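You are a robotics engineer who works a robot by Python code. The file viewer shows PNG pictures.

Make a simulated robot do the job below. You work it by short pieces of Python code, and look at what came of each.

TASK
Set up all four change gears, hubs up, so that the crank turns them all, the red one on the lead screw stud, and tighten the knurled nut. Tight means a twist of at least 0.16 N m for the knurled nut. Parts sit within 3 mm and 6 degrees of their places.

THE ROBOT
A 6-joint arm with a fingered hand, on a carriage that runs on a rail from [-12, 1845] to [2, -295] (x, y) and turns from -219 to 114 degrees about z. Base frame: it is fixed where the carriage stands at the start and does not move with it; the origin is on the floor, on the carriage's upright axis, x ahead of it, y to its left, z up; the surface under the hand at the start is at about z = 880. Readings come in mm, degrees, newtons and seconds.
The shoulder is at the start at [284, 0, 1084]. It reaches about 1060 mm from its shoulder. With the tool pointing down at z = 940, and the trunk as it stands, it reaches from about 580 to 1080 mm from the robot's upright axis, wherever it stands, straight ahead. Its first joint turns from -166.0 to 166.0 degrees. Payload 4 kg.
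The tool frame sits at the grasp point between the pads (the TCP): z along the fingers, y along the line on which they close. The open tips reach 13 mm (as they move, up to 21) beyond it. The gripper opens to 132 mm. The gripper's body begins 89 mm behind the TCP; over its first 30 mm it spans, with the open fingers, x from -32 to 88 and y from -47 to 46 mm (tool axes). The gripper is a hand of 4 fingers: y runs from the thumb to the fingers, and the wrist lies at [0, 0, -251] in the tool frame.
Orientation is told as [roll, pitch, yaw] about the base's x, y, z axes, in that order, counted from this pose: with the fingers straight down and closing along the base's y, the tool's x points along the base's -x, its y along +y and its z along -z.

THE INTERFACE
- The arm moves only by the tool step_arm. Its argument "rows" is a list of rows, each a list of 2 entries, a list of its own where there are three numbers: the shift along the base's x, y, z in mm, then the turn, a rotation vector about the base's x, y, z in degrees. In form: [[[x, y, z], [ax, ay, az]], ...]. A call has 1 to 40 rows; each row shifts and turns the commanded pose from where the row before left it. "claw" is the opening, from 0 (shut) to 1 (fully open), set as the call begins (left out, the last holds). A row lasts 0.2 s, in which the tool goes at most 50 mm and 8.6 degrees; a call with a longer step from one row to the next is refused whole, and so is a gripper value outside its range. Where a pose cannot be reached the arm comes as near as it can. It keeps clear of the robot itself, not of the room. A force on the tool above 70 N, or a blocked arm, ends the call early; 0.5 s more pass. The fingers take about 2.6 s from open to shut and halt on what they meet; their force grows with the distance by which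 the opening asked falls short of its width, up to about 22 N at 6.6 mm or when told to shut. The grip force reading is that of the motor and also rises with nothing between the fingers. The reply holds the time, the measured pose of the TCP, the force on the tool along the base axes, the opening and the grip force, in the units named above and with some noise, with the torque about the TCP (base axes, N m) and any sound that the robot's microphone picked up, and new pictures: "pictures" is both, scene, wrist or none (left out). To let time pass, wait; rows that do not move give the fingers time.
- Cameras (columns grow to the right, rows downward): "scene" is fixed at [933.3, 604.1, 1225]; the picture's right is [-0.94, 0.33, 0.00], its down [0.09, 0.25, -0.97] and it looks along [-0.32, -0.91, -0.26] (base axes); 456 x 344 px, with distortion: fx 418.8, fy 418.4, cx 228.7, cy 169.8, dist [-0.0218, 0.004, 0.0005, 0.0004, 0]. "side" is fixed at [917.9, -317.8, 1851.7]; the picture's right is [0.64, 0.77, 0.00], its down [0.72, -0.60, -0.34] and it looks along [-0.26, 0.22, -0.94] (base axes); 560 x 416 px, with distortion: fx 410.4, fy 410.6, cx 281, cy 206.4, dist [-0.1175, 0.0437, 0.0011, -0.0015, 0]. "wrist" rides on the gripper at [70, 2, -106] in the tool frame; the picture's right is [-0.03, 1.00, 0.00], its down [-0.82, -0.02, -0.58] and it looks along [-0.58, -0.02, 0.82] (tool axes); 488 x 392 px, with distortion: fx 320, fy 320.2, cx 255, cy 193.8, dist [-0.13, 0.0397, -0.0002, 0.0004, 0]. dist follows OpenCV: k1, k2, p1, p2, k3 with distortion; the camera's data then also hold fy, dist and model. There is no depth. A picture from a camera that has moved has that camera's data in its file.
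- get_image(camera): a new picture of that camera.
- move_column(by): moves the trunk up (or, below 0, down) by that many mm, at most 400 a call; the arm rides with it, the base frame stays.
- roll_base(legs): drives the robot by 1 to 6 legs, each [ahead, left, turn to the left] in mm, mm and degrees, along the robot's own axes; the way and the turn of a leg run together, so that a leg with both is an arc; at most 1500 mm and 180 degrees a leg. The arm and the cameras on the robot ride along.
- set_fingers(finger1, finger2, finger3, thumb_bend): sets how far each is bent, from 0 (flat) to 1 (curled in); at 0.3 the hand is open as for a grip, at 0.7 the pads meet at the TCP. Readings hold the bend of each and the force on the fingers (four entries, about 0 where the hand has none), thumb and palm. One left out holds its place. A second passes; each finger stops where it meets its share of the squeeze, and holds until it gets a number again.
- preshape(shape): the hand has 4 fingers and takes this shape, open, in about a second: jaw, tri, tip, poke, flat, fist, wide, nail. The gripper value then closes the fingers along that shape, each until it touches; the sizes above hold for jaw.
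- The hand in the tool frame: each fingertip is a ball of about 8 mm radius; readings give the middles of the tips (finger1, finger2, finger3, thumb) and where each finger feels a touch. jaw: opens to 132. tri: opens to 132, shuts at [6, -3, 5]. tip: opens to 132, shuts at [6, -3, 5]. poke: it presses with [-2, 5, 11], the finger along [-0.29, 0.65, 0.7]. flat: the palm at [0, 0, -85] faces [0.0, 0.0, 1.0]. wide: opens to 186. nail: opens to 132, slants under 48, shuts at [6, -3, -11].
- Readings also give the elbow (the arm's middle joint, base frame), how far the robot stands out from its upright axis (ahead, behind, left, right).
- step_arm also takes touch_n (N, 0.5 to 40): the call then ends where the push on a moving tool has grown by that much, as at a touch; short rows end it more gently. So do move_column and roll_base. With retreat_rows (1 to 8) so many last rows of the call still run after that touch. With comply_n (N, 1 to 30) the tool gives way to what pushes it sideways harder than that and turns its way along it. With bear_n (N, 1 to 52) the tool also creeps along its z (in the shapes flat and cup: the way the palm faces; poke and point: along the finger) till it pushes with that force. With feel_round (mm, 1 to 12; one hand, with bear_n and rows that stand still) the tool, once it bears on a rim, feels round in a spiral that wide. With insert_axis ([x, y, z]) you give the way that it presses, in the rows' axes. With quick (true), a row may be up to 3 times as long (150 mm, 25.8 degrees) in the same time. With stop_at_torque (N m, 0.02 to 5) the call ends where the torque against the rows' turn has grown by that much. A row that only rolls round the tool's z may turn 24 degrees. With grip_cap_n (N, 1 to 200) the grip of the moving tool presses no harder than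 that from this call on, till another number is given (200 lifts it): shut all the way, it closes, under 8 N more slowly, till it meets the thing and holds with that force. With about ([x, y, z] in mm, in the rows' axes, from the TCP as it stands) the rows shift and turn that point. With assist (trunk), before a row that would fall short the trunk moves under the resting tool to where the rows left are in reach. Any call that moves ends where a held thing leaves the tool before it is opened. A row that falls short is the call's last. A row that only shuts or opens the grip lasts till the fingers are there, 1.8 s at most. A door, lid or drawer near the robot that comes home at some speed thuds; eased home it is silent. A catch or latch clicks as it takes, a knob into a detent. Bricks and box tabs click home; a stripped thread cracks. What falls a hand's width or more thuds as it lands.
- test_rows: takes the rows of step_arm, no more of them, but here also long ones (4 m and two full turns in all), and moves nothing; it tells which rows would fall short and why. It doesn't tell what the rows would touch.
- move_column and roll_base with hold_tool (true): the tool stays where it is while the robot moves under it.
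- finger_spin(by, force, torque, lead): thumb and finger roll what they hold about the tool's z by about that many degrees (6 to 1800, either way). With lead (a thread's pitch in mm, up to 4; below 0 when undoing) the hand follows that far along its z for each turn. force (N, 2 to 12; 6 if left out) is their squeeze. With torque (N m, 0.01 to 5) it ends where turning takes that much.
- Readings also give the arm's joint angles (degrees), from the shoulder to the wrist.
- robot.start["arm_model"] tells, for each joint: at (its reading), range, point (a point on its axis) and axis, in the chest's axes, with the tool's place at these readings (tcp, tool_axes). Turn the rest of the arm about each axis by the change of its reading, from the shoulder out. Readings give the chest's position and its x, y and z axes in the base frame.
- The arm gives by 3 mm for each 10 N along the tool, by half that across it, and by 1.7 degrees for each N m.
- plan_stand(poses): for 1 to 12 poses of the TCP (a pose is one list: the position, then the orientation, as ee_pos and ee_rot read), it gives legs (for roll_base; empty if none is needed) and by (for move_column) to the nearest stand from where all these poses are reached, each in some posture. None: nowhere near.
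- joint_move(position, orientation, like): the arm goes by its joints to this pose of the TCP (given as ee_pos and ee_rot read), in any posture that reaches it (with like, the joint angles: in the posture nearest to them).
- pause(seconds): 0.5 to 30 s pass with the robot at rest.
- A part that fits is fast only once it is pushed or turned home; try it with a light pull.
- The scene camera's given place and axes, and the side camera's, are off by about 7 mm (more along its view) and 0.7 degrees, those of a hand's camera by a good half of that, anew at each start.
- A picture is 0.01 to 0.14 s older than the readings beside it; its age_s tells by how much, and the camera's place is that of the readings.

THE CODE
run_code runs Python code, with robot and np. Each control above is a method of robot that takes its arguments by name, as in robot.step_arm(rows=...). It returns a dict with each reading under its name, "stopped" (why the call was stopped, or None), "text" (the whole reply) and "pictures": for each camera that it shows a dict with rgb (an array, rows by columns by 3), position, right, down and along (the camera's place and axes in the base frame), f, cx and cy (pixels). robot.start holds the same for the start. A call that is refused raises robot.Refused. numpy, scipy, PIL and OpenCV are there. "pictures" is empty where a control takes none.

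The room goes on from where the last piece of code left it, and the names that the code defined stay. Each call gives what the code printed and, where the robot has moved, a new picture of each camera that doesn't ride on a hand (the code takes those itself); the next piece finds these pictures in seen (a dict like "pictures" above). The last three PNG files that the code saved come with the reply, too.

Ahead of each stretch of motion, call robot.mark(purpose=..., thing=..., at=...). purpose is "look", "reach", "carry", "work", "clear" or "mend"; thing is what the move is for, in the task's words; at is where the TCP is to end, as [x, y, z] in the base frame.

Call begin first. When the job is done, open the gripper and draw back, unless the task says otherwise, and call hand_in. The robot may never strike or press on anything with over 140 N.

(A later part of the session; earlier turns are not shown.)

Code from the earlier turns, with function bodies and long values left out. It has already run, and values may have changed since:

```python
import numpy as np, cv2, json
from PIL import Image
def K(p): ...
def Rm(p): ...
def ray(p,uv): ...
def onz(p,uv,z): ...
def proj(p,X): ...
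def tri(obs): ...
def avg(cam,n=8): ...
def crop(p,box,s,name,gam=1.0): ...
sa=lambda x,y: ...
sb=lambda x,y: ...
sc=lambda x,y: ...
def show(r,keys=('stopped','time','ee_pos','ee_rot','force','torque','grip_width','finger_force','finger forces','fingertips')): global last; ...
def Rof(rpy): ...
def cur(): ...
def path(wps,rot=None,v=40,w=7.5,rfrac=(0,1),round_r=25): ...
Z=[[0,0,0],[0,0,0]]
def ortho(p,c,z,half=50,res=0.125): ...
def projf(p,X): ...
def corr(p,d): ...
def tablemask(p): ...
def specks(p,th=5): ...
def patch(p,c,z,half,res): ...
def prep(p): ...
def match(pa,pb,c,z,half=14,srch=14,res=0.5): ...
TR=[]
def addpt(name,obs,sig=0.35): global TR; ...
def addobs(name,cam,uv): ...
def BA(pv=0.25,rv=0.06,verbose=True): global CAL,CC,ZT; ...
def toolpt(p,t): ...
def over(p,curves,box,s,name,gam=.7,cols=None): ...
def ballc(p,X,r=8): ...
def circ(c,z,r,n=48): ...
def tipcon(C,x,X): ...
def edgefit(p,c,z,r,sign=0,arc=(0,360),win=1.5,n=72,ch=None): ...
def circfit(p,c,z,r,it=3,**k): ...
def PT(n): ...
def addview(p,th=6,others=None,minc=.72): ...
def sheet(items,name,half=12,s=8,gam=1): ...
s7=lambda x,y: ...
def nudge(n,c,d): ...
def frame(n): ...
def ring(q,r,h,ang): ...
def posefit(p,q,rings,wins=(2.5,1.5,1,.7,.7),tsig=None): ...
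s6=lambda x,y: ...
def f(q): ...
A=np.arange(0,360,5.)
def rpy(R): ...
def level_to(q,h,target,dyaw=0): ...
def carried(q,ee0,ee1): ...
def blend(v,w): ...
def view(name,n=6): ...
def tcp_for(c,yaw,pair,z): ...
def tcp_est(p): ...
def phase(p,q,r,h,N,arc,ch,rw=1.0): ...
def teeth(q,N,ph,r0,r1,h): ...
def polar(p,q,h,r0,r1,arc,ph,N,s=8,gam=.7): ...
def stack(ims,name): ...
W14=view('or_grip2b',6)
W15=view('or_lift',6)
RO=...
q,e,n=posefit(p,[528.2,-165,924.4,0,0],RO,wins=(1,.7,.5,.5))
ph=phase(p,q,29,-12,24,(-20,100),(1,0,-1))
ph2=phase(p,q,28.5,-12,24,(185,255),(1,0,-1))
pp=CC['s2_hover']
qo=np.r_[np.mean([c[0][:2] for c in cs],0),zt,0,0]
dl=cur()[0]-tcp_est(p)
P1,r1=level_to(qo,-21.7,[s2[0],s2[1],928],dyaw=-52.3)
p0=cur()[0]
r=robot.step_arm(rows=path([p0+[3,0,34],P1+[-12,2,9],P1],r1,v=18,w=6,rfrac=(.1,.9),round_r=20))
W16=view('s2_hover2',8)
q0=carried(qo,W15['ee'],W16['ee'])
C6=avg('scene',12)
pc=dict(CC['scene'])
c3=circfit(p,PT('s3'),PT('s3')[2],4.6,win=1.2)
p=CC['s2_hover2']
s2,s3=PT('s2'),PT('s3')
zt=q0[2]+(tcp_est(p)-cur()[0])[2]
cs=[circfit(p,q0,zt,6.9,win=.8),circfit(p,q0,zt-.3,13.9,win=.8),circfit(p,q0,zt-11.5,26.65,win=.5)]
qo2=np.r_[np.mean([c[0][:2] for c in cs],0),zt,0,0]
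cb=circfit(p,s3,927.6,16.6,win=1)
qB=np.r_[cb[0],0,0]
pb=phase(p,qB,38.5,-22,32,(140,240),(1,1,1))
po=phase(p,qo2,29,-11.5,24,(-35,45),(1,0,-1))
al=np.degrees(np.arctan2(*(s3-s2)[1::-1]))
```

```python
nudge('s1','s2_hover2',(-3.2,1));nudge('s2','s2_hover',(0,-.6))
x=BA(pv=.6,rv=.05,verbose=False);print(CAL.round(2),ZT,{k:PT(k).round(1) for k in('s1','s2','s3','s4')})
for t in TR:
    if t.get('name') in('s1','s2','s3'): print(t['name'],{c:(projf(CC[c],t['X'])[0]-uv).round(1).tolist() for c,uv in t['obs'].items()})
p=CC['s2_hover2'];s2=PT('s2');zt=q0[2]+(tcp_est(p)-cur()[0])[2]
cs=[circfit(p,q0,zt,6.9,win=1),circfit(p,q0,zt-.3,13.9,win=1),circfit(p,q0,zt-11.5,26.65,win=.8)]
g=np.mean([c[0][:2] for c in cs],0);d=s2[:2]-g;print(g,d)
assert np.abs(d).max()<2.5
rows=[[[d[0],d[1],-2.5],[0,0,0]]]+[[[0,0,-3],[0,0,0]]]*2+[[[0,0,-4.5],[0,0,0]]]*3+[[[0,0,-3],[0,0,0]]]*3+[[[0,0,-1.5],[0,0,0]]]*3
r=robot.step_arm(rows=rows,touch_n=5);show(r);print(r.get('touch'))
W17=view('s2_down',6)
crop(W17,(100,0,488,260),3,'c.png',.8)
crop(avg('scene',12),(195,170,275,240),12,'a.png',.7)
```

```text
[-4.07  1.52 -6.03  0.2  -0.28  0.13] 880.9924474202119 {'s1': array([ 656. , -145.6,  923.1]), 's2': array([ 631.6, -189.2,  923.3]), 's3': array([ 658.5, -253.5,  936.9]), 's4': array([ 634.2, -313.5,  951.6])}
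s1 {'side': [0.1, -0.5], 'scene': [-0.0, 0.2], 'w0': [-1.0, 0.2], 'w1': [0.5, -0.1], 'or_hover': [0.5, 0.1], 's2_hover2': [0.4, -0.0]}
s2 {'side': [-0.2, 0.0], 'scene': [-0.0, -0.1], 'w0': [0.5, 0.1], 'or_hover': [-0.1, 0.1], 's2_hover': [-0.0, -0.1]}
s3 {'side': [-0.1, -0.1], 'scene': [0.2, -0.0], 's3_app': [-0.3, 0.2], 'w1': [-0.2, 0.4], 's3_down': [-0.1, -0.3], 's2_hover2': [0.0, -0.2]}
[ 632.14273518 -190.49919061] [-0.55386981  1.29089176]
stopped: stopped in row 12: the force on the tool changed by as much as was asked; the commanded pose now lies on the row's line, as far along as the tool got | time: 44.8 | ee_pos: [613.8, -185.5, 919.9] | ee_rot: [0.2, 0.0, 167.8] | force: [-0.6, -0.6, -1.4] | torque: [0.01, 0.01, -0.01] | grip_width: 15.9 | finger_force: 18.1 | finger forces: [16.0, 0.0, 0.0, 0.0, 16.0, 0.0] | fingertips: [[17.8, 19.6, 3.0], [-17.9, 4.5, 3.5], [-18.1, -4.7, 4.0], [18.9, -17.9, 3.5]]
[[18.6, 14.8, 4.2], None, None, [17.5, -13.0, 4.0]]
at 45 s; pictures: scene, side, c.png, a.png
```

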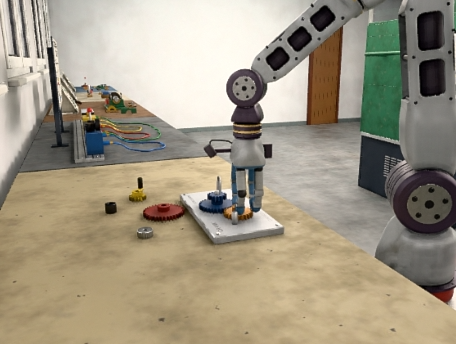

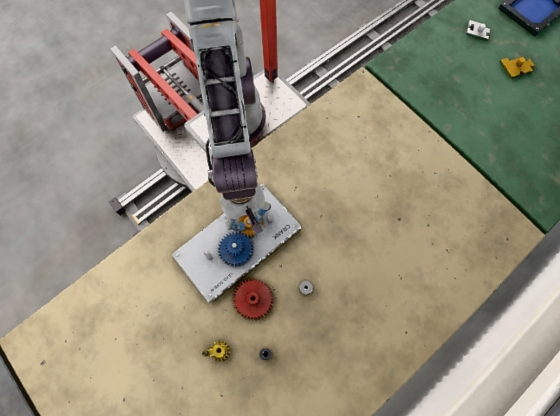

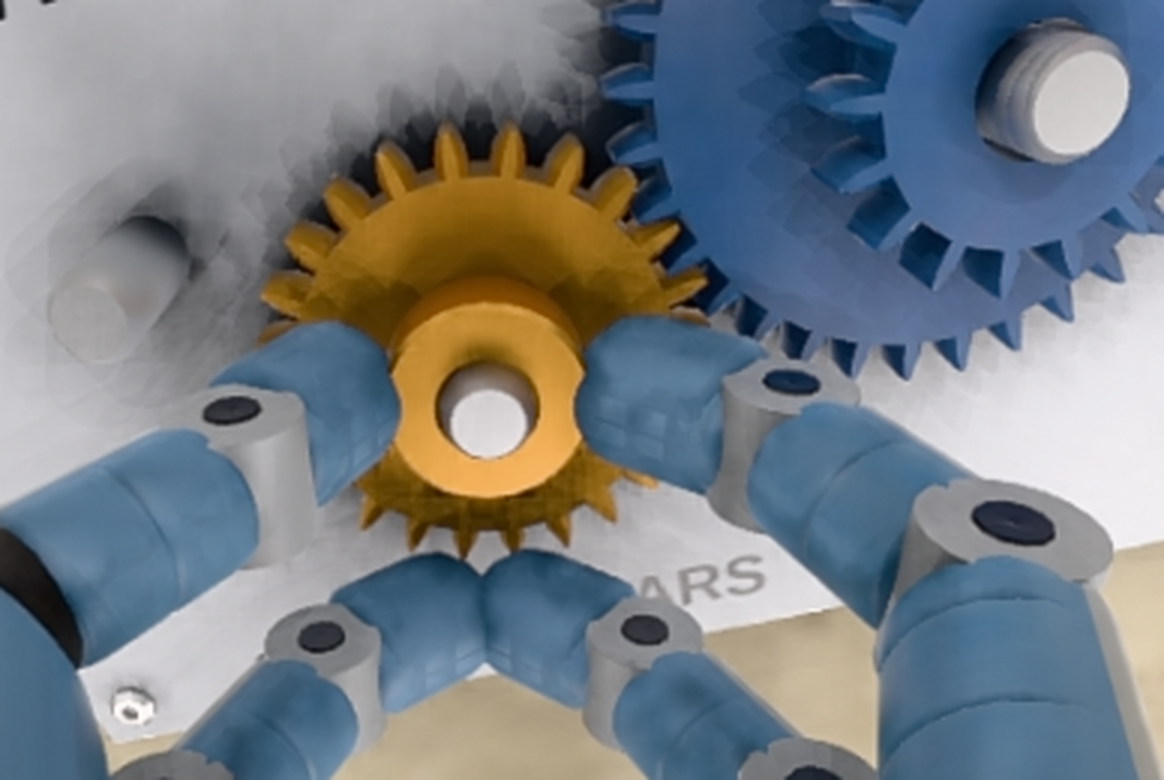

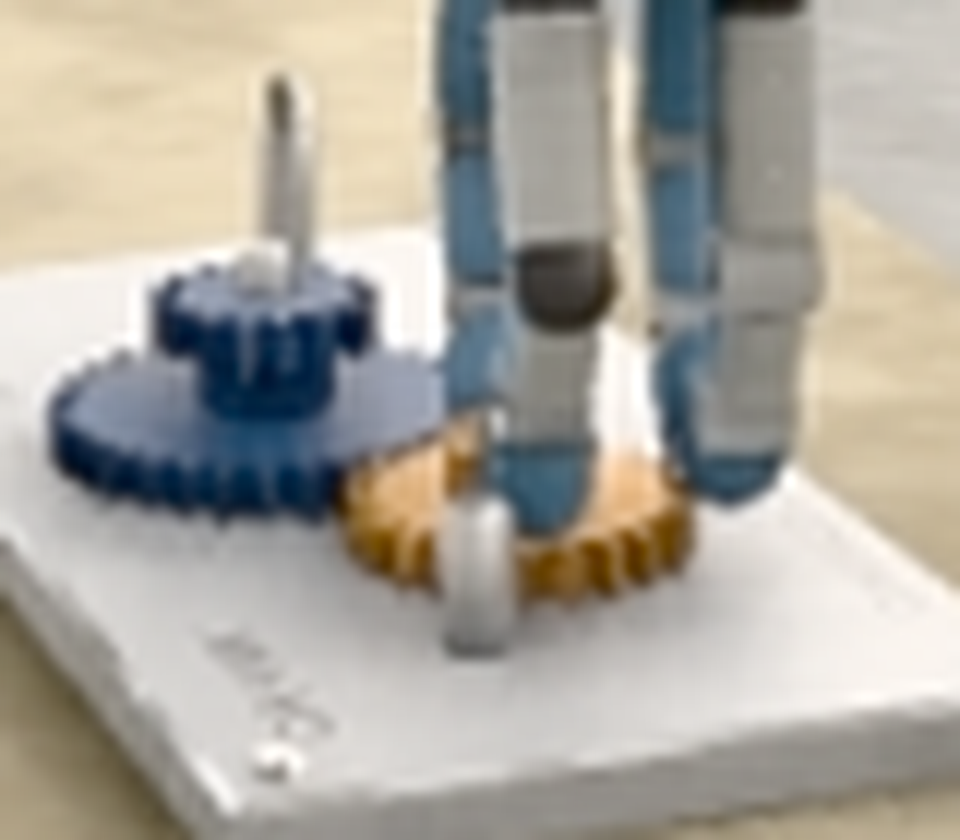

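```python
robot.mark(purpose='clear',thing='orange change gear',at=[614,-186,975])
r=robot.step_arm(rows=[Z],claw=0.26);show(r)
W18=view('s2_rel',6)
y0=PT('yellow');print(y0,PT('knob'))
T=tcp_for(y0,90,1,904)
robot.mark(purpose='reach',thing='yellow crank gear',at=T.tolist())
rows=path([cur()[0]+[0,0,68],T+[-15,22,80],T+[0,0,48]],[0,0,90],rfrac=(.15,.95),v=38,round_r=30)
print(len(rows),robot.test_rows(rows=rows)['text'].split('\n')[0])
r=robot.step_arm(rows=rows,claw=0.3);show(r);print(r['joint angles'])
W19=view('ye_hover',8)
crop(W18,(100,0,488,260),3,'b.png',.8)
crop(W19,(0,0,488,392),2,'c.png',.9)
C7=avg('scene',12);crop(C7,(195,170,275,240),12,'a.png',.7)
```

```text
stopped: None | time: 46.8 | ee_pos: [613.8, -185.7, 920.4] | ee_rot: [0.3, 0.1, 167.9] | force: [0.3, -0.6, 1.7] | torque: [-0.05, -0.02, 0.0] | grip_width: 35.5 | finger_force: 0.0 | finger forces: [1.3, 0.0, 0.1, 0.0, 0.0, 0.0] | fingertips: [[17.8, 25.9, 5.3], [-18.6, 25.7, 4.9], [-18.0, -25.3, 4.9], [18.9, -24.9, 5.0]]
[ 817.06524502 -425.37885761  902.36761525] [ 805.06327051 -448.78726011  930.9628733 ]
13 every row is in reach
stopped: None | time: 49.7 | ee_pos: [817.1, -405.7, 951.3] | ee_rot: [0.0, -0.4, 89.8] | force: [0.1, -0.8, 0.2] | torque: [0.02, 0.04, -0.01] | grip_width: 40.6 | finger_force: 0.0 | finger forces: [0.1, 0.0, 0.1, 0.0, 0.0, 0.1] | fingertips: [[18.1, 28.3, 4.4], [-17.4, 27.7, 6.3], [-17.4, -27.9, 4.5], [19.3, -28.0, 4.9]]
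[39.1, 35.4, 0.0, 73.8, 0.3, 71.0, 140.9]
at 50 s; pictures: scene, side, b.png, c.png, a.png
```

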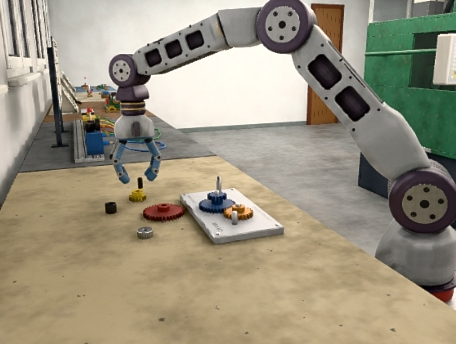

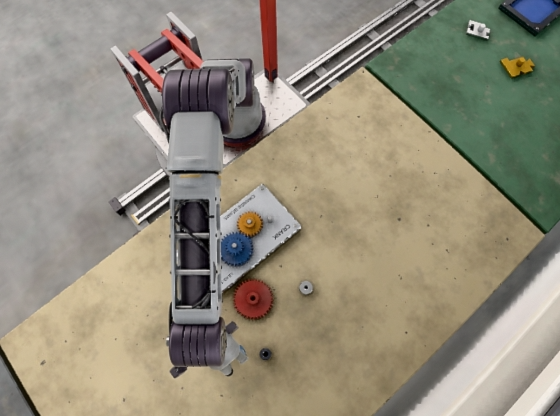

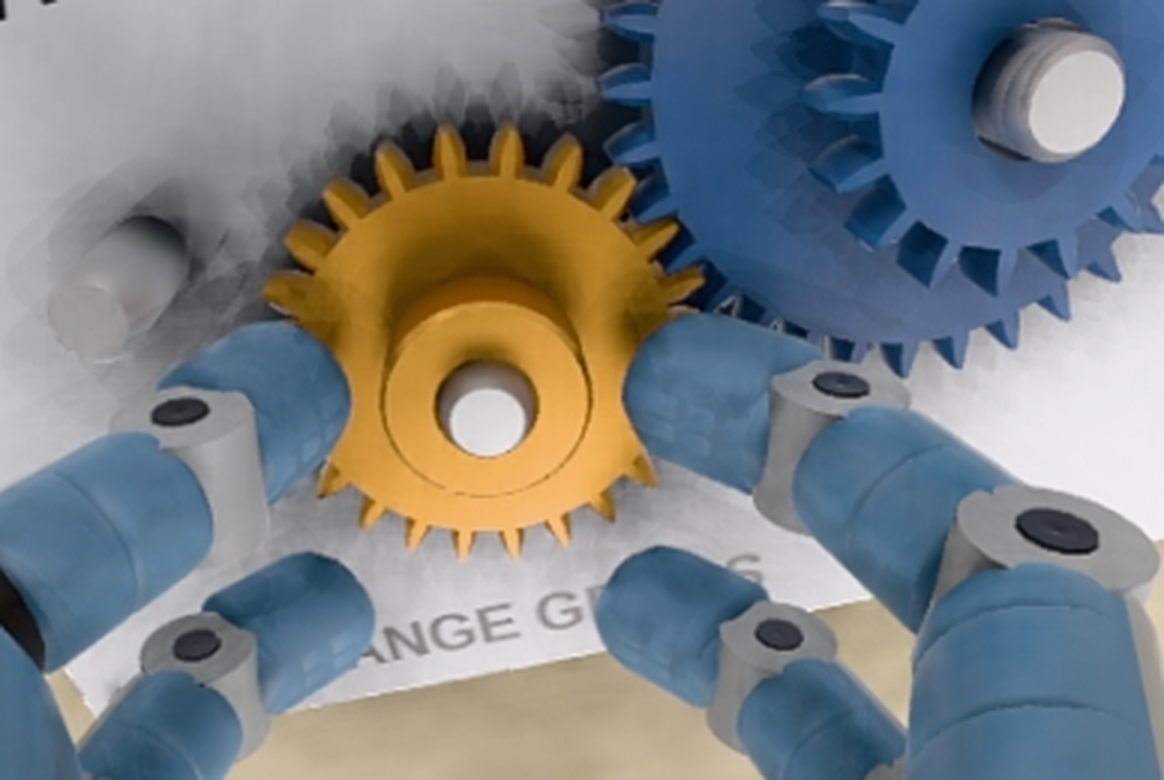

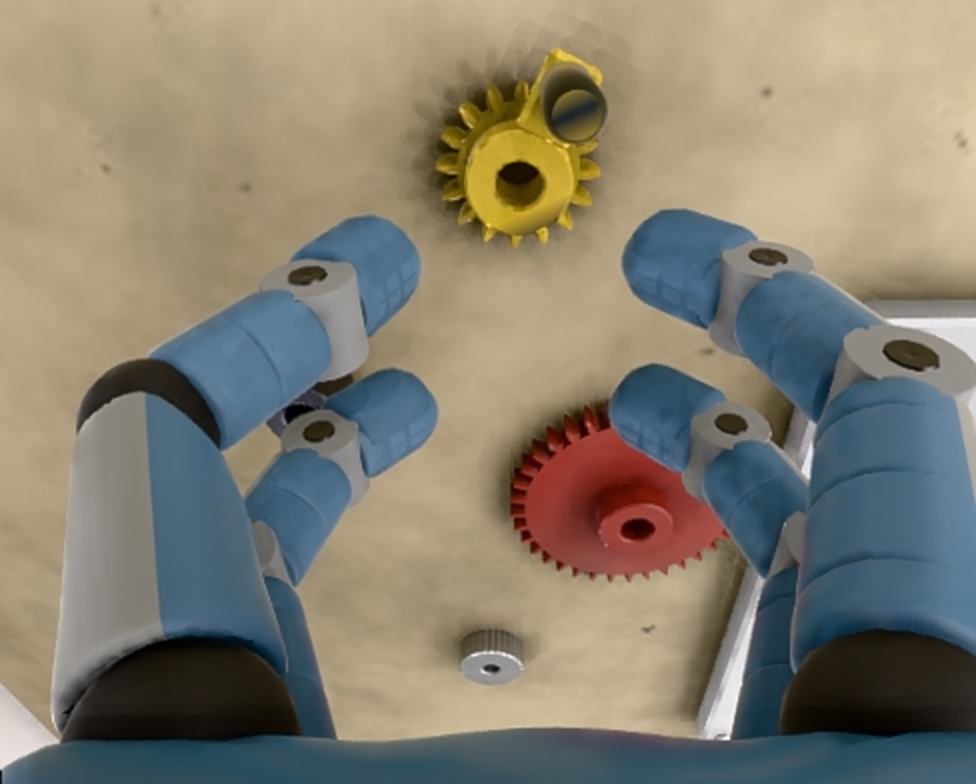

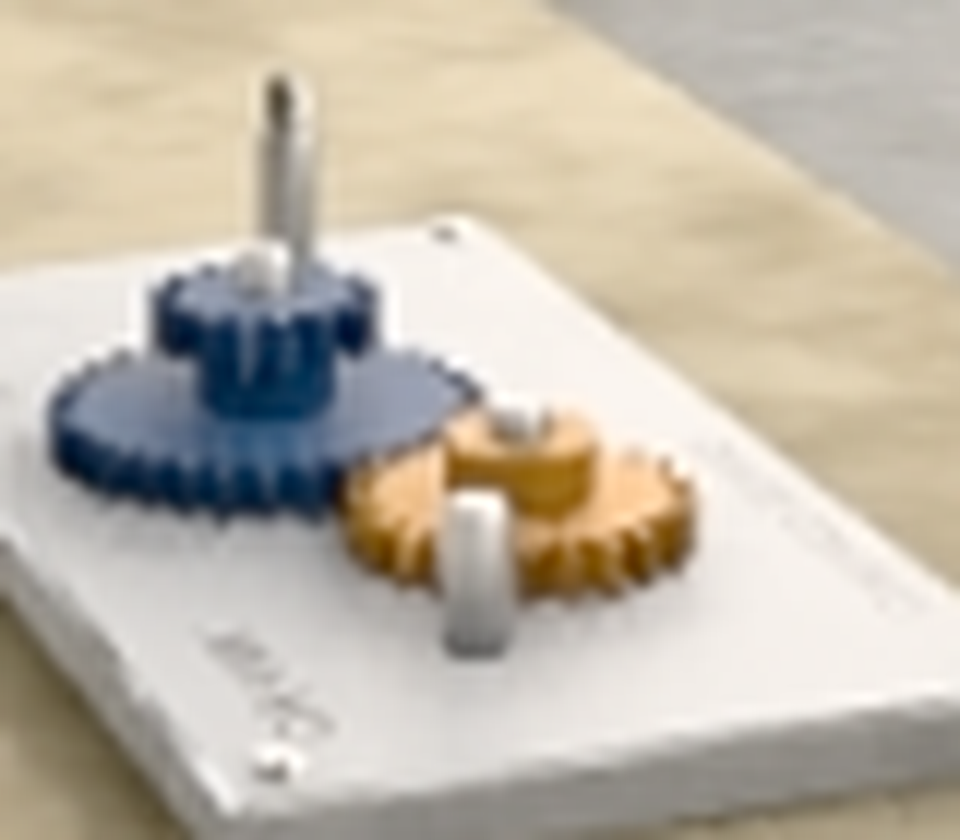

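```python
addview(W19);addview(W18)
addobs('yellow','ye_hover',sc(520,183));addobs('red','ye_hover',sc(638,528));addobs('nut','ye_hover',sc(492,668));addobs('knob','ye_hover',sc(577,115))
s3_=lambda x,y:(100+(x+.5)/3-.5,(y+.5)/3-.5)
addobs('s1','s2_rel',s3_(86,322));addobs('s2','s2_rel',s3_(488,420));addobs('s3','s2_rel',s3_(1076,103))
x=BA(pv=.6,rv=.05,verbose=False);print(CAL.round(2),ZT,{k:PT(k).round(1) for k in('s1','s2','s3','s4','yellow','knob','red','nut','spacer')})
p=CC['ye_hover'];y0=PT('yellow')
print(circfit(p,y0,902.6,6.7,win=1),circfit(p,y0,902.3,13.8,win=1,arc=(-90,200)),circfit(p,y0,890.9,16.6,win=1,arc=(-90,200)),tcp_est(p))
over(p,[circ(y0,902.6,6.9),circ(y0,902.6,13.8),circ(y0,890.9,16.6)],(200,15,320,135),8,'a.png',.9)
p=CC['s2_rel'];s1,s2,s3=PT('s1'),PT('s2'),PT('s3')
co=circfit(p,s2,917.6,13.8,win=1);print(co,circfit(p,s2,906,26.65,win=1));qO=np.r_[co[0][:2],917.6,0,0]
po=phase(p,qO,28.5,-11.6,24,(-40,40),(1,1,0));print(po)
cb=circfit(p,s3,928,16.6,win=1,arc=(40,260));print(cb);qB=np.r_[cb[0],0,0]
stack([polar(p,qO,-11.6,22,36,(-60,60),10,24,gam=.9),polar(p,qO,-11.6,22,36,(110,230),10,24,gam=.9),polar(p,qB,0,13,26,(60,260),0,16,s=5,gam=.8)],'b.png')
```

```text
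ye_hover 6 tracks
s2_rel 0 tracks
[-4.01  1.67 -5.9   0.21 -0.3   0.14] 880.9752275125549 {'s1': array([ 656.2, -145.5,  923.3]), 's2': array([ 631.8, -189.4,  923.3]), 's3': array([ 658.8, -253.5,  936.9]), 's4': array([ 634.5, -313.9,  951.5]), 'yellow': array([ 817.1, -425.9,  902.2]), 'knob': array([ 805.8, -448.9,  931.1]), 'red': array([ 774.9, -294.7,  902. ]), 'nut': array([ 834.1, -184.5,  894.4]), 'spacer': array([ 888.5, -350.3,  903.6])}
(array([ 817.34919341, -425.70562868,  902.6       ]), np.float64(6.09713165999588), np.float64(0.055844301247024664)) (array([ 817.27052679, -425.69477542,  902.3       ]), np.float64(13.881849816406795), np.float64(0.21329495905323181)) (array([ 817.48741733, -424.8222551 ,  890.9       ]), np.float64(16.865361809997676), np.float64(0.29021321196791305)) [ 817.32948118 -405.68095585  951.21839709]
(array([ 631.67069374, -189.36867911,  917.6       ]), np.float64(13.588512346115559), np.float64(0.13991759235664425)) (array([ 631.12032895, -189.22277962,  906.        ]), np.float64(26.73468772119013), np.float64(0.060109863996267165))
(np.float64(11.065629848011069), np.float64(0.49434713927735224))
(array([ 658.47982836, -254.0054154 ,  928.        ]), np.float64(16.664130868301964), np.float64(0.052938490751046174))
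at 50 s; pictures: a.png, b.png
```

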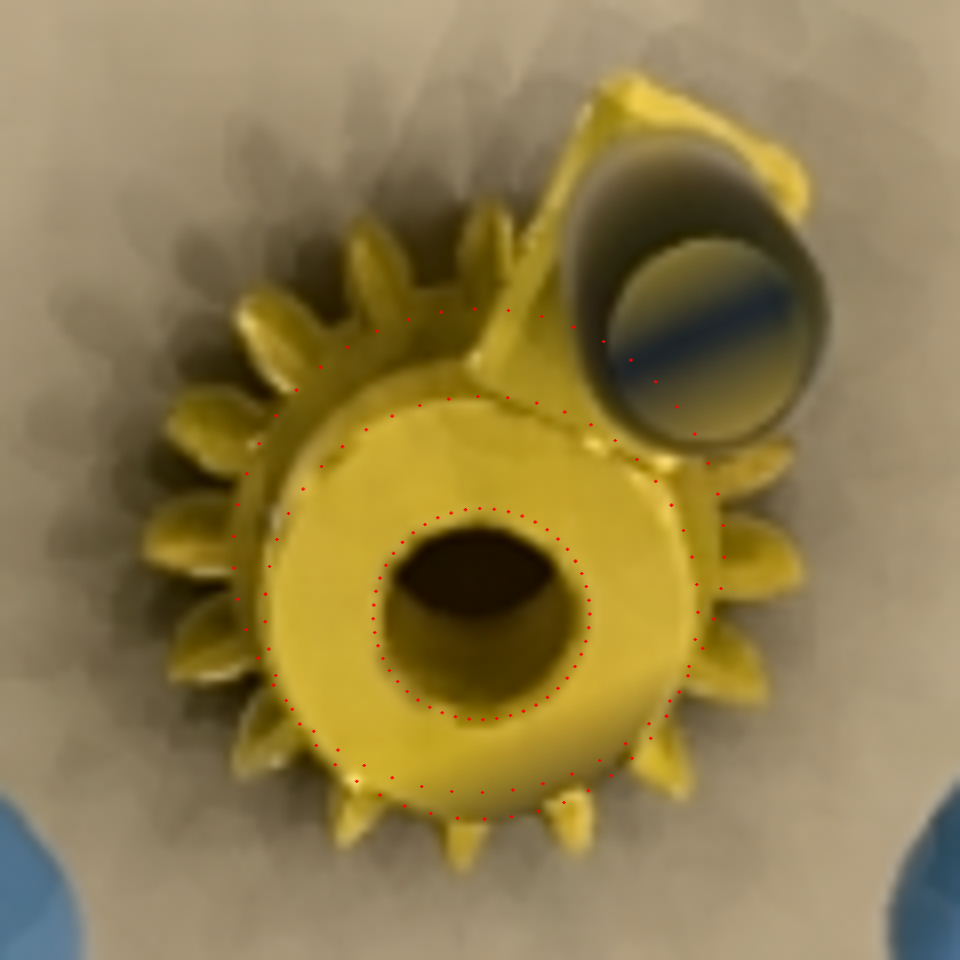

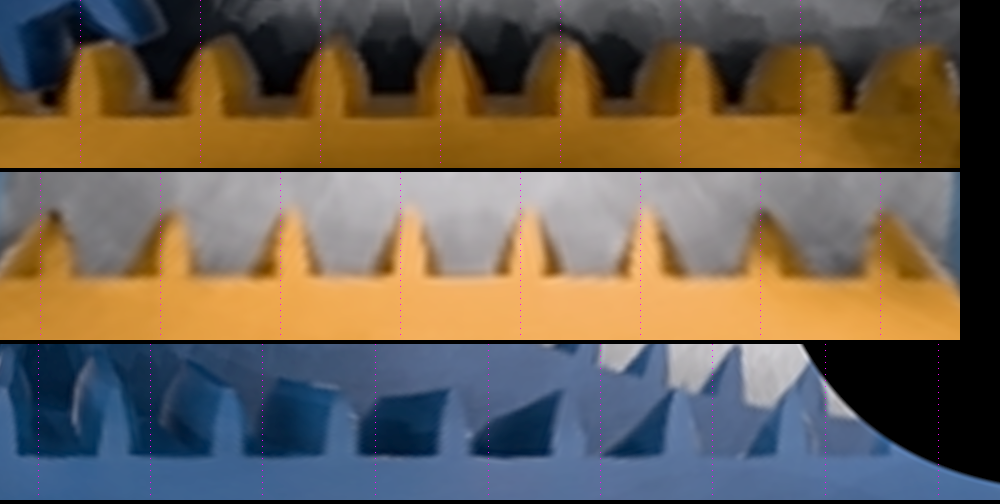

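```python
yc=np.array([817.3,-425.7,902.4]);dl=cur()[0]-tcp_est(CC['ye_hover'])
T=tcp_for(yc,90,1,904.3)+dl*[1,1,0]
r=robot.step_arm(rows=path([T+[0,0,22],T],[0,0,90],v=13,rfrac=(0,.5),round_r=8),claw=0.27);show(r);print(r.get('touch'))
W20=view('ye_low',4);p=corr(W20,CAL);c=circfit(p,yc,902.4,6.1,win=1.5);off=Rof(cur()[1]).T@(c[0]-tcp_est(p));print(c,off)
crop(W20,(130,0,400,260),4,'b.png',.9)
if abs(off[0]-18)<2 and abs(off[1])<2.5 and c[2]<.2:
    r=robot.step_arm(rows=[Z]*7,claw=0.0);show(r);print(r.get('touch'))
    W21=view('ye_grip',6);crop(W21,(130,0,400,260),4,'c.png',.9)
```

```text
stopped: None | time: 51.2 | ee_pos: [816.4, -408.4, 902.8] | ee_rot: [-0.3, 0.3, 90.1] | force: [-0.1, -0.3, 0.1] | torque: [0.0, 0.02, 0.0] | grip_width: 34.6 | finger_force: 0.1 | finger forces: [0.0, 0.1, 0.0, 0.0, 0.0, 0.0] | fingertips: [[18.0, 25.3, 5.4], [-18.1, 25.2, 5.2], [-18.0, -25.0, 4.8], [19.2, -25.4, 6.1]]
None
(array([ 817.4743659, -425.7680509,  902.4      ]), np.float64(6.158218934057069), np.float64(0.065367342187574)) [17.75504961 -0.87589496  0.83693632]
stopped: None | time: 53.5 | ee_pos: [816.5, -408.5, 903.1] | ee_rot: [-0.3, 0.3, 90.0] | force: [0.1, -0.1, -0.9] | torque: [0.0, 0.01, 0.01] | grip_width: 18.1 | finger_force: 18.3 | finger forces: [14.8, 0.0, 0.0, 0.0, 15.0, 0.0] | fingertips: [[18.1, 23.3, 4.7], [-18.3, 6.9, 3.6], [-17.7, -2.8, 3.8], [19.0, -20.1, 5.5]]
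[[17.0, 22.2, 13.8], None, None, [18.8, -22.0, 13.2]]
at 54 s; pictures: scene, side, b.png, c.png
```

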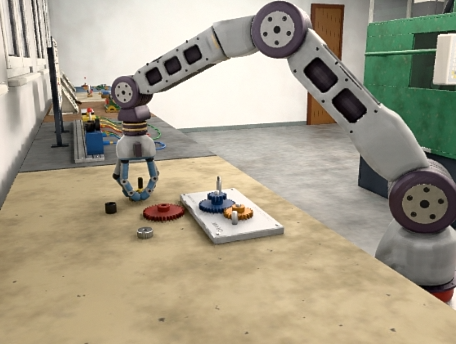

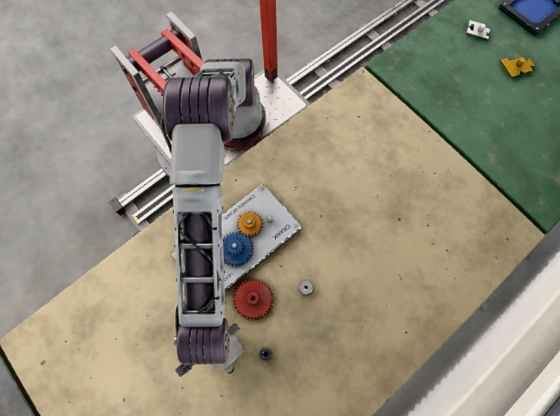

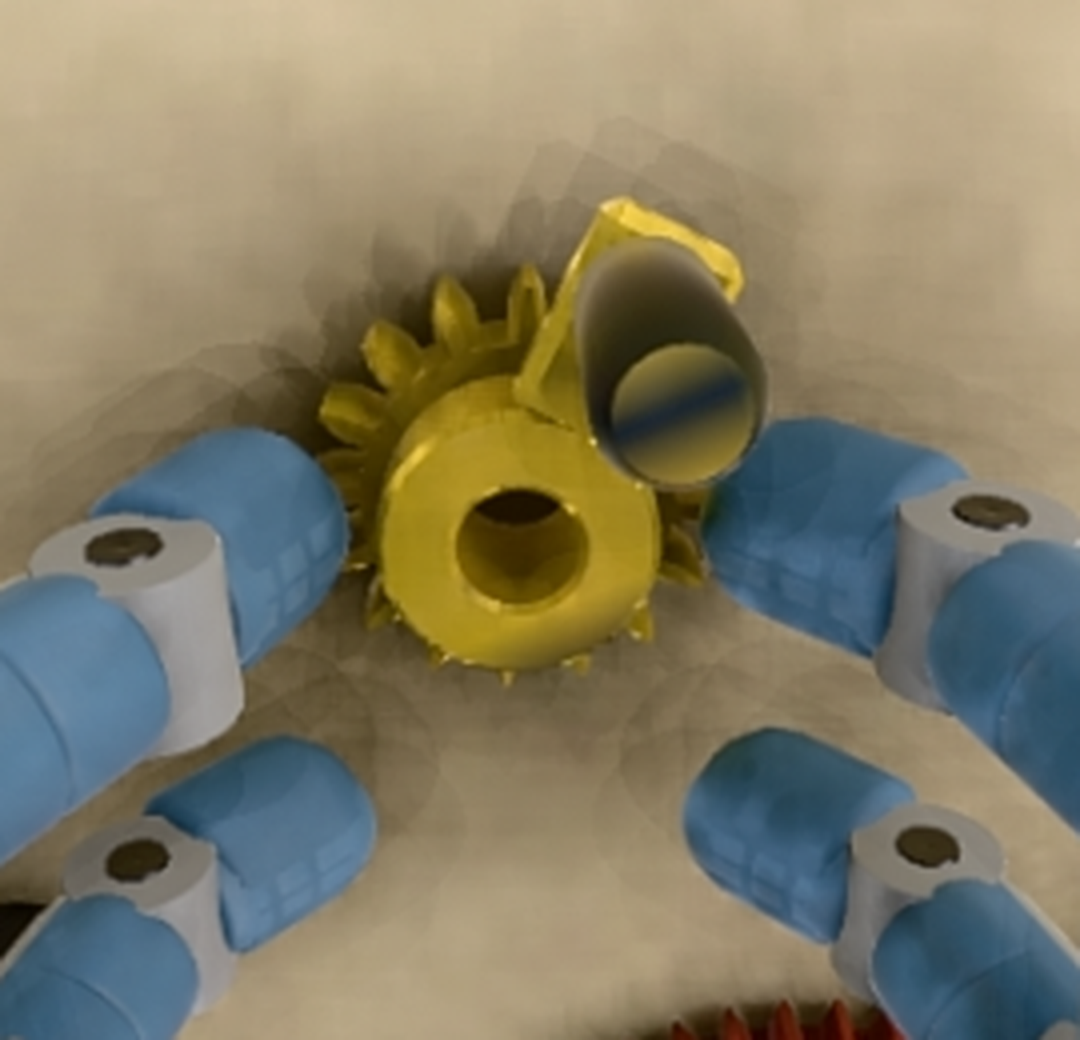

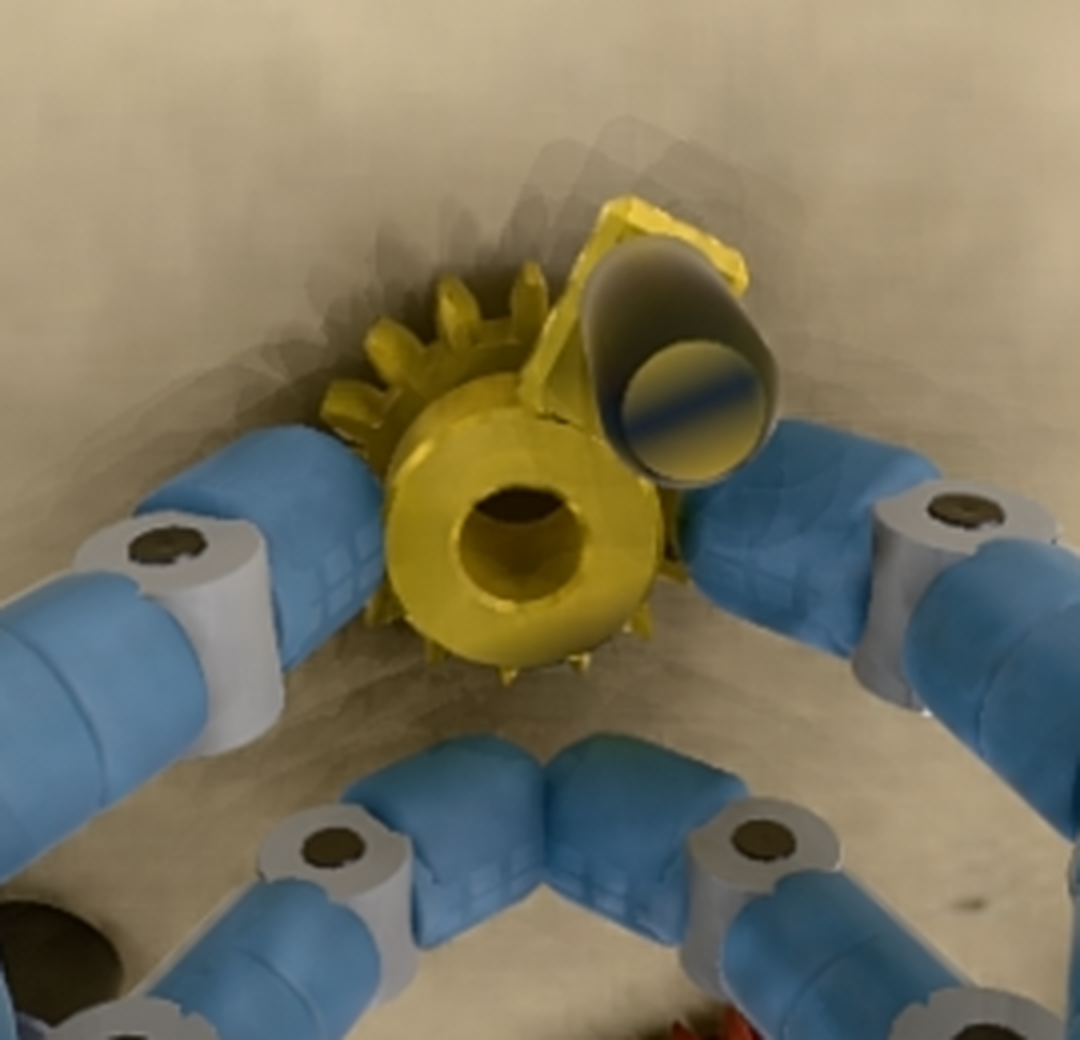

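```python
robot.mark(purpose='mend',thing='yellow crank gear',at=[817.2,-408,904.5])
r=robot.step_arm(rows=[Z,Z,[[.3,.2,1.5],[0,0,0]],[[.3,.2,1.5],[0,0,0]]],claw=0.25);show(r);print(r.get('touch'))
if cur()[0][2]>905.3:
    dz=cur()[0][2]-904.3
    r=robot.step_arm(rows=[Z,Z,[[0,0,-dz/2],[0,0,0]],[[0,0,-dz/2],[0,0,0]]]+[Z]*4,claw=0.0);show(r);print(r.get('touch'))
W21=view('ye_grip',6);crop(W21,(130,0,400,260),4,'c.png',.9)
```

```text
stopped: None | time: 55.3 | ee_pos: [816.5, -406.7, 907.0] | ee_rot: [-0.4, 0.4, 90.2] | force: [-0.2, 0.7, 0.4] | torque: [0.01, 0.03, -0.02] | grip_width: 33.0 | finger_force: 0.1 | finger forces: [0.1, 0.0, 0.0, 0.0, 0.0, 0.0] | fingertips: [[17.8, 23.9, 4.9], [-17.7, 25.3, 4.6], [-18.0, -25.4, 5.1], [18.1, -24.7, 5.4]]
None
stopped: None | time: 57.4 | ee_pos: [817.3, -407.3, 903.9] | ee_rot: [-0.3, 0.4, 90.1] | force: [-0.4, 0.1, -0.5] | torque: [-0.03, -0.01, -0.01] | grip_width: 14.4 | finger_force: 17.9 | finger forces: [15.8, 0.0, 0.0, 0.1, 15.8, 0.0] | fingertips: [[17.9, 19.2, 5.2], [-18.4, 6.9, 5.0], [-18.2, -2.4, 3.4], [18.2, -17.5, 4.3]]
[[18.5, 13.7, 5.7], None, None, [18.4, -13.3, 4.3]]
at 57 s; pictures: scene, side, c.png
```

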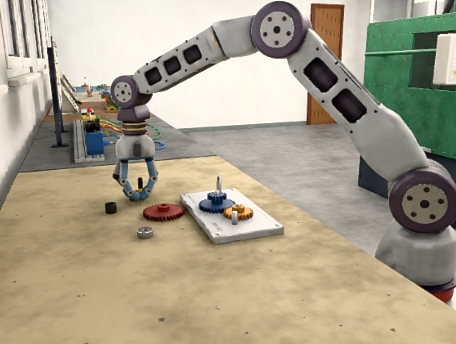

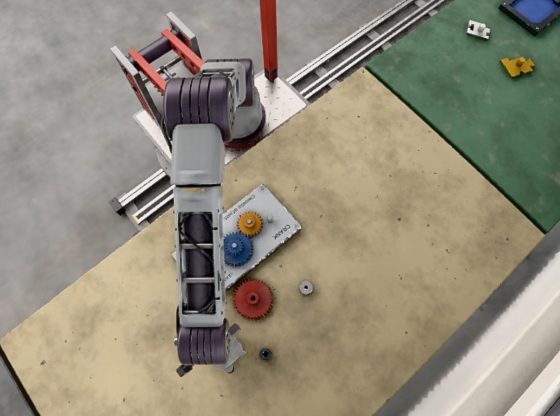

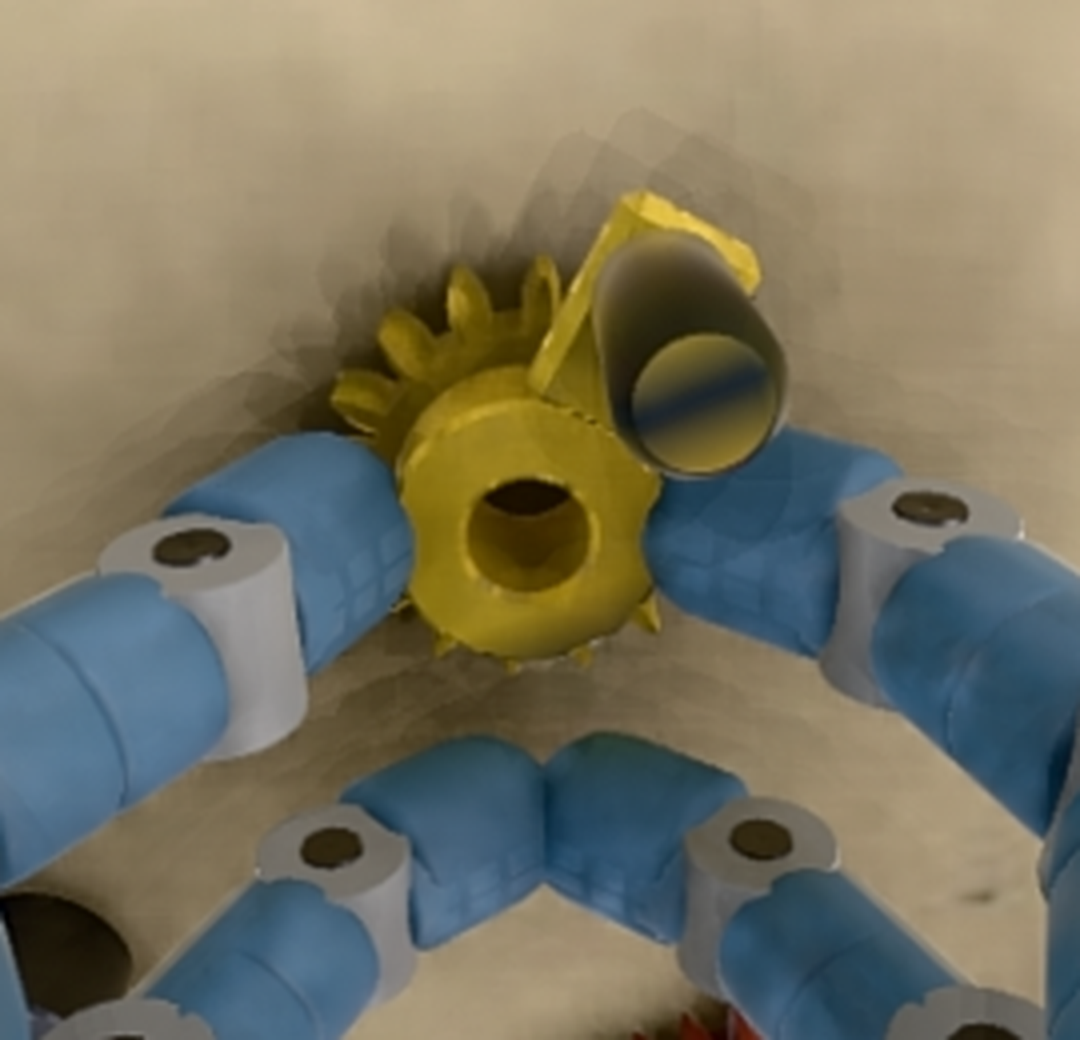

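```python
p=corr(W21,CAL)
cs=[circfit(p,yc,902.4,6.8,win=.8),circfit(p,yc,902.1,13.8,win=.8,arc=(40,140)),circfit(p,yc,890.9,16.6,win=.8,arc=(-100,-30))];print(cs,tcp_est(p))
qy=np.r_[cs[0][0],0,0]
over(p,[ring(qy,6.8,0,A),ring(qy,13.8,0,A),ring(qy,16.6,-11.5,A)]+teeth(qy,16,0,17,22.5,-11.5),(200,40,340,180),7,'b.png',.9)
p2=CC['ye_hover'];qh=np.r_[817.3,-425.7,902.4,0,0]
stack([polar(p,qy,-11.5,13,26,(-110,-10),0,16,gam=.8),polar(p,qy,-11.5,13,26,(30,150),0,16,gam=.8),polar(p2,qh,-11.5,13,26,(-110,70),0,16,s=6,gam=.8),polar(p2,qh,-11.5,13,26,(45,225),0,16,s=6,gam=.8)],'a.png')
```

```text
[(array([ 817.76016369, -425.99624154,  902.4       ]), np.float64(6.108508919470686), np.float64(0.0396300074397864)), (array([ 817.58420531, -425.83148613,  902.1       ]), np.float64(13.783300075397692), np.float64(0.16274098232645784)), (array([ 816.46074156, -423.32641251,  890.9       ]), np.float64(19.144752464729287), np.float64(0.1330034507024962))] [ 817.82435682 -407.74492399  904.47080352]
at 57 s; pictures: b.png, a.png
```

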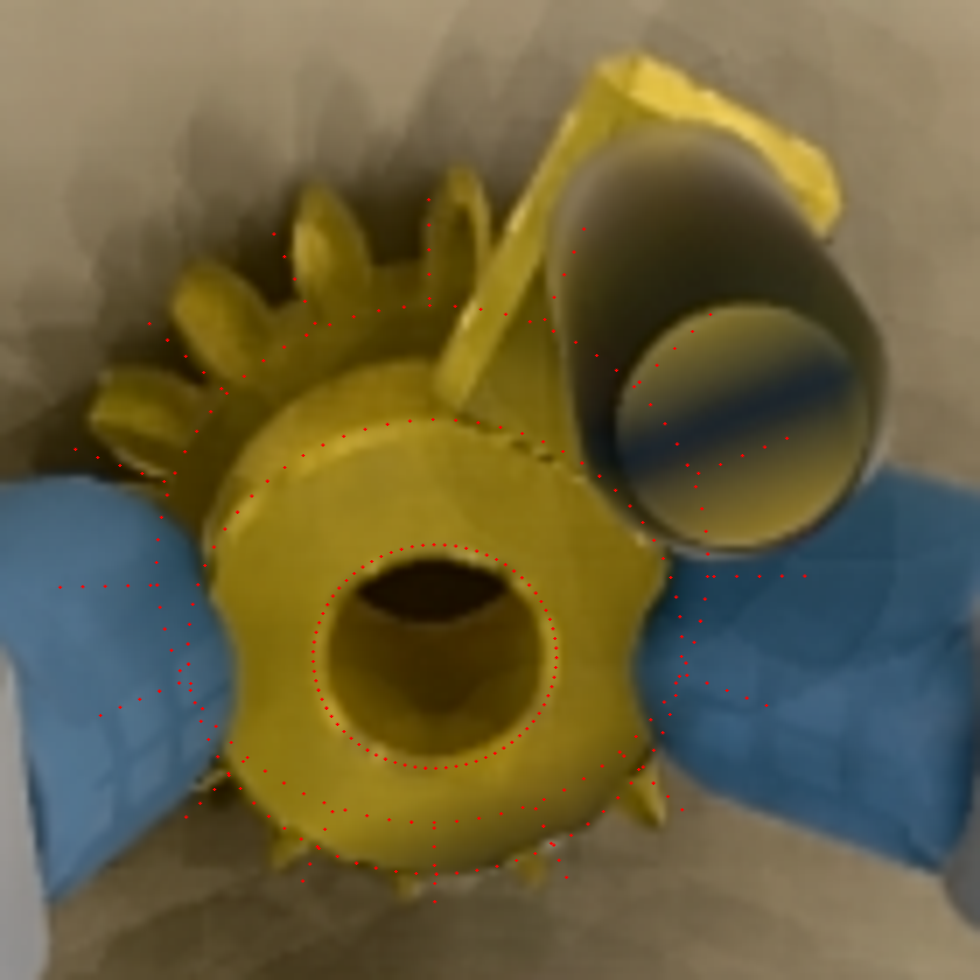

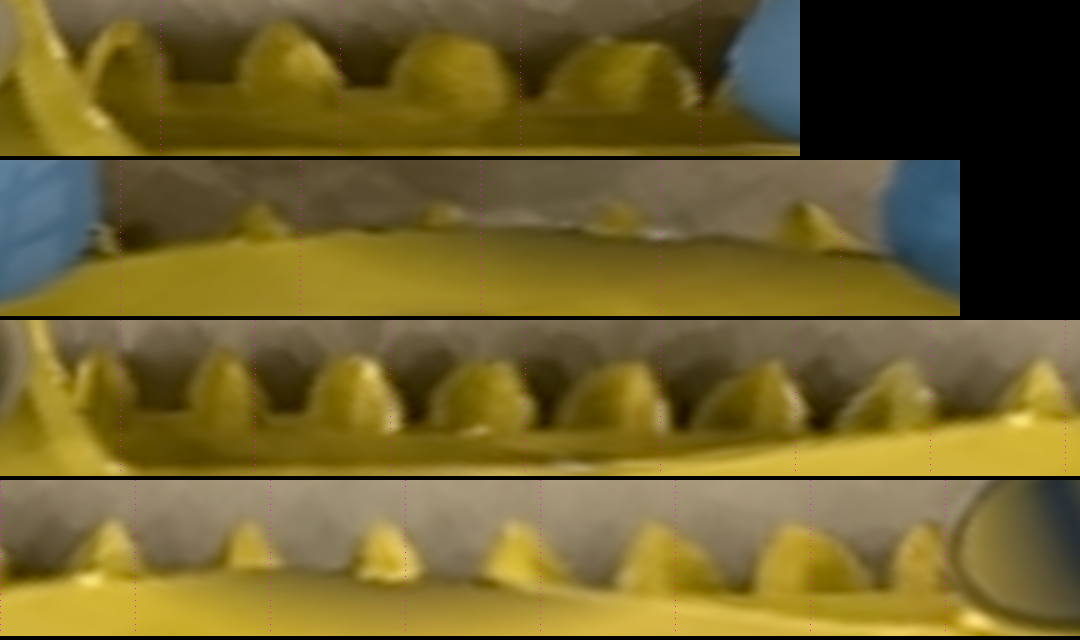

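```python
dl=cur()[0]-tcp_est(p);qy=np.r_[817.65,-425.9,902.4,0,0];qy[:3]+=dl
s1=PT('s1')
P1,r1=level_to(qy,-21.6,[s1[0],s1[1],928.5],dyaw=16.3);print(P1,r1)
robot.mark(purpose='carry',thing='yellow crank gear',at=(P1-[0,0,32]).tolist())
def lifted(wps,rot,lift=(2,3,5),**k):
    global last
    keep=last;last=dict(last,ee_pos=(cur()[0]+[0,0,sum(lift)]).tolist())
    try: rows=path(wps,rot,**k)
    finally: last=keep
    return [[[0,0,d],[0,0,0]] for d in lift]+rows
p0=cur()[0]
r=robot.step_arm(rows=lifted([p0+[0,3,62],P1+[14,-22,12],P1],r1,v=28,rfrac=(.2,.85),round_r=25));show(r);print(r.get('touch'))
W22=view('s1_hover',8);addview(W22);p=CC['s1_hover']
q0=carried(qy,W21['ee'],W22['ee']);print(q0)
over(p,[ring(q0,6.1,0,A),ring(q0,13.8,0,A)]+[circ(PT(k),PT(k)[2],4.7) for k in('s2','s3')],(0,0,488,392),2,'c.png',.9)
crop(W22,(200,40,340,180),7,'b.png',.9)
C8=avg('scene',12);pc=dict(CC['scene']);pc['rgb']=C8['rgb']
over(pc,[ring(q0,20,-12,A),ring(q0,20,-22,A),circ(s1,896,6)],(195,160,275,240),12,'a.png',.7)
```

```text
[ 651.28713613 -128.04881419  952.17080352] [ -0.3   0.4 106.4]
stopped: None | time: 61.8 | ee_pos: [651.2, -128.5, 952.5] | ee_rot: [0.1, 0.3, 106.3] | force: [-1.3, 0.3, 0.4] | torque: [0.01, 0.03, 0.0] | grip_width: 14.4 | finger_force: 17.9 | finger forces: [15.5, 0.0, 0.0, 0.0, 15.5, 0.1] | fingertips: [[17.9, 19.2, 5.2], [-18.4, 6.9, 5.0], [-18.2, -2.4, 3.4], [18.2, -17.5, 4.3]]
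[[18.7, 13.3, 4.6], None, None, [18.2, -12.5, 4.6]]
s1_hover 13 tracks
[ 6.56081927e+02 -1.45983650e+02  9.50399006e+02  7.19056484e-03
  2.84069091e-04]
at 62 s; pictures: scene, side, c.png, b.png, a.png
```

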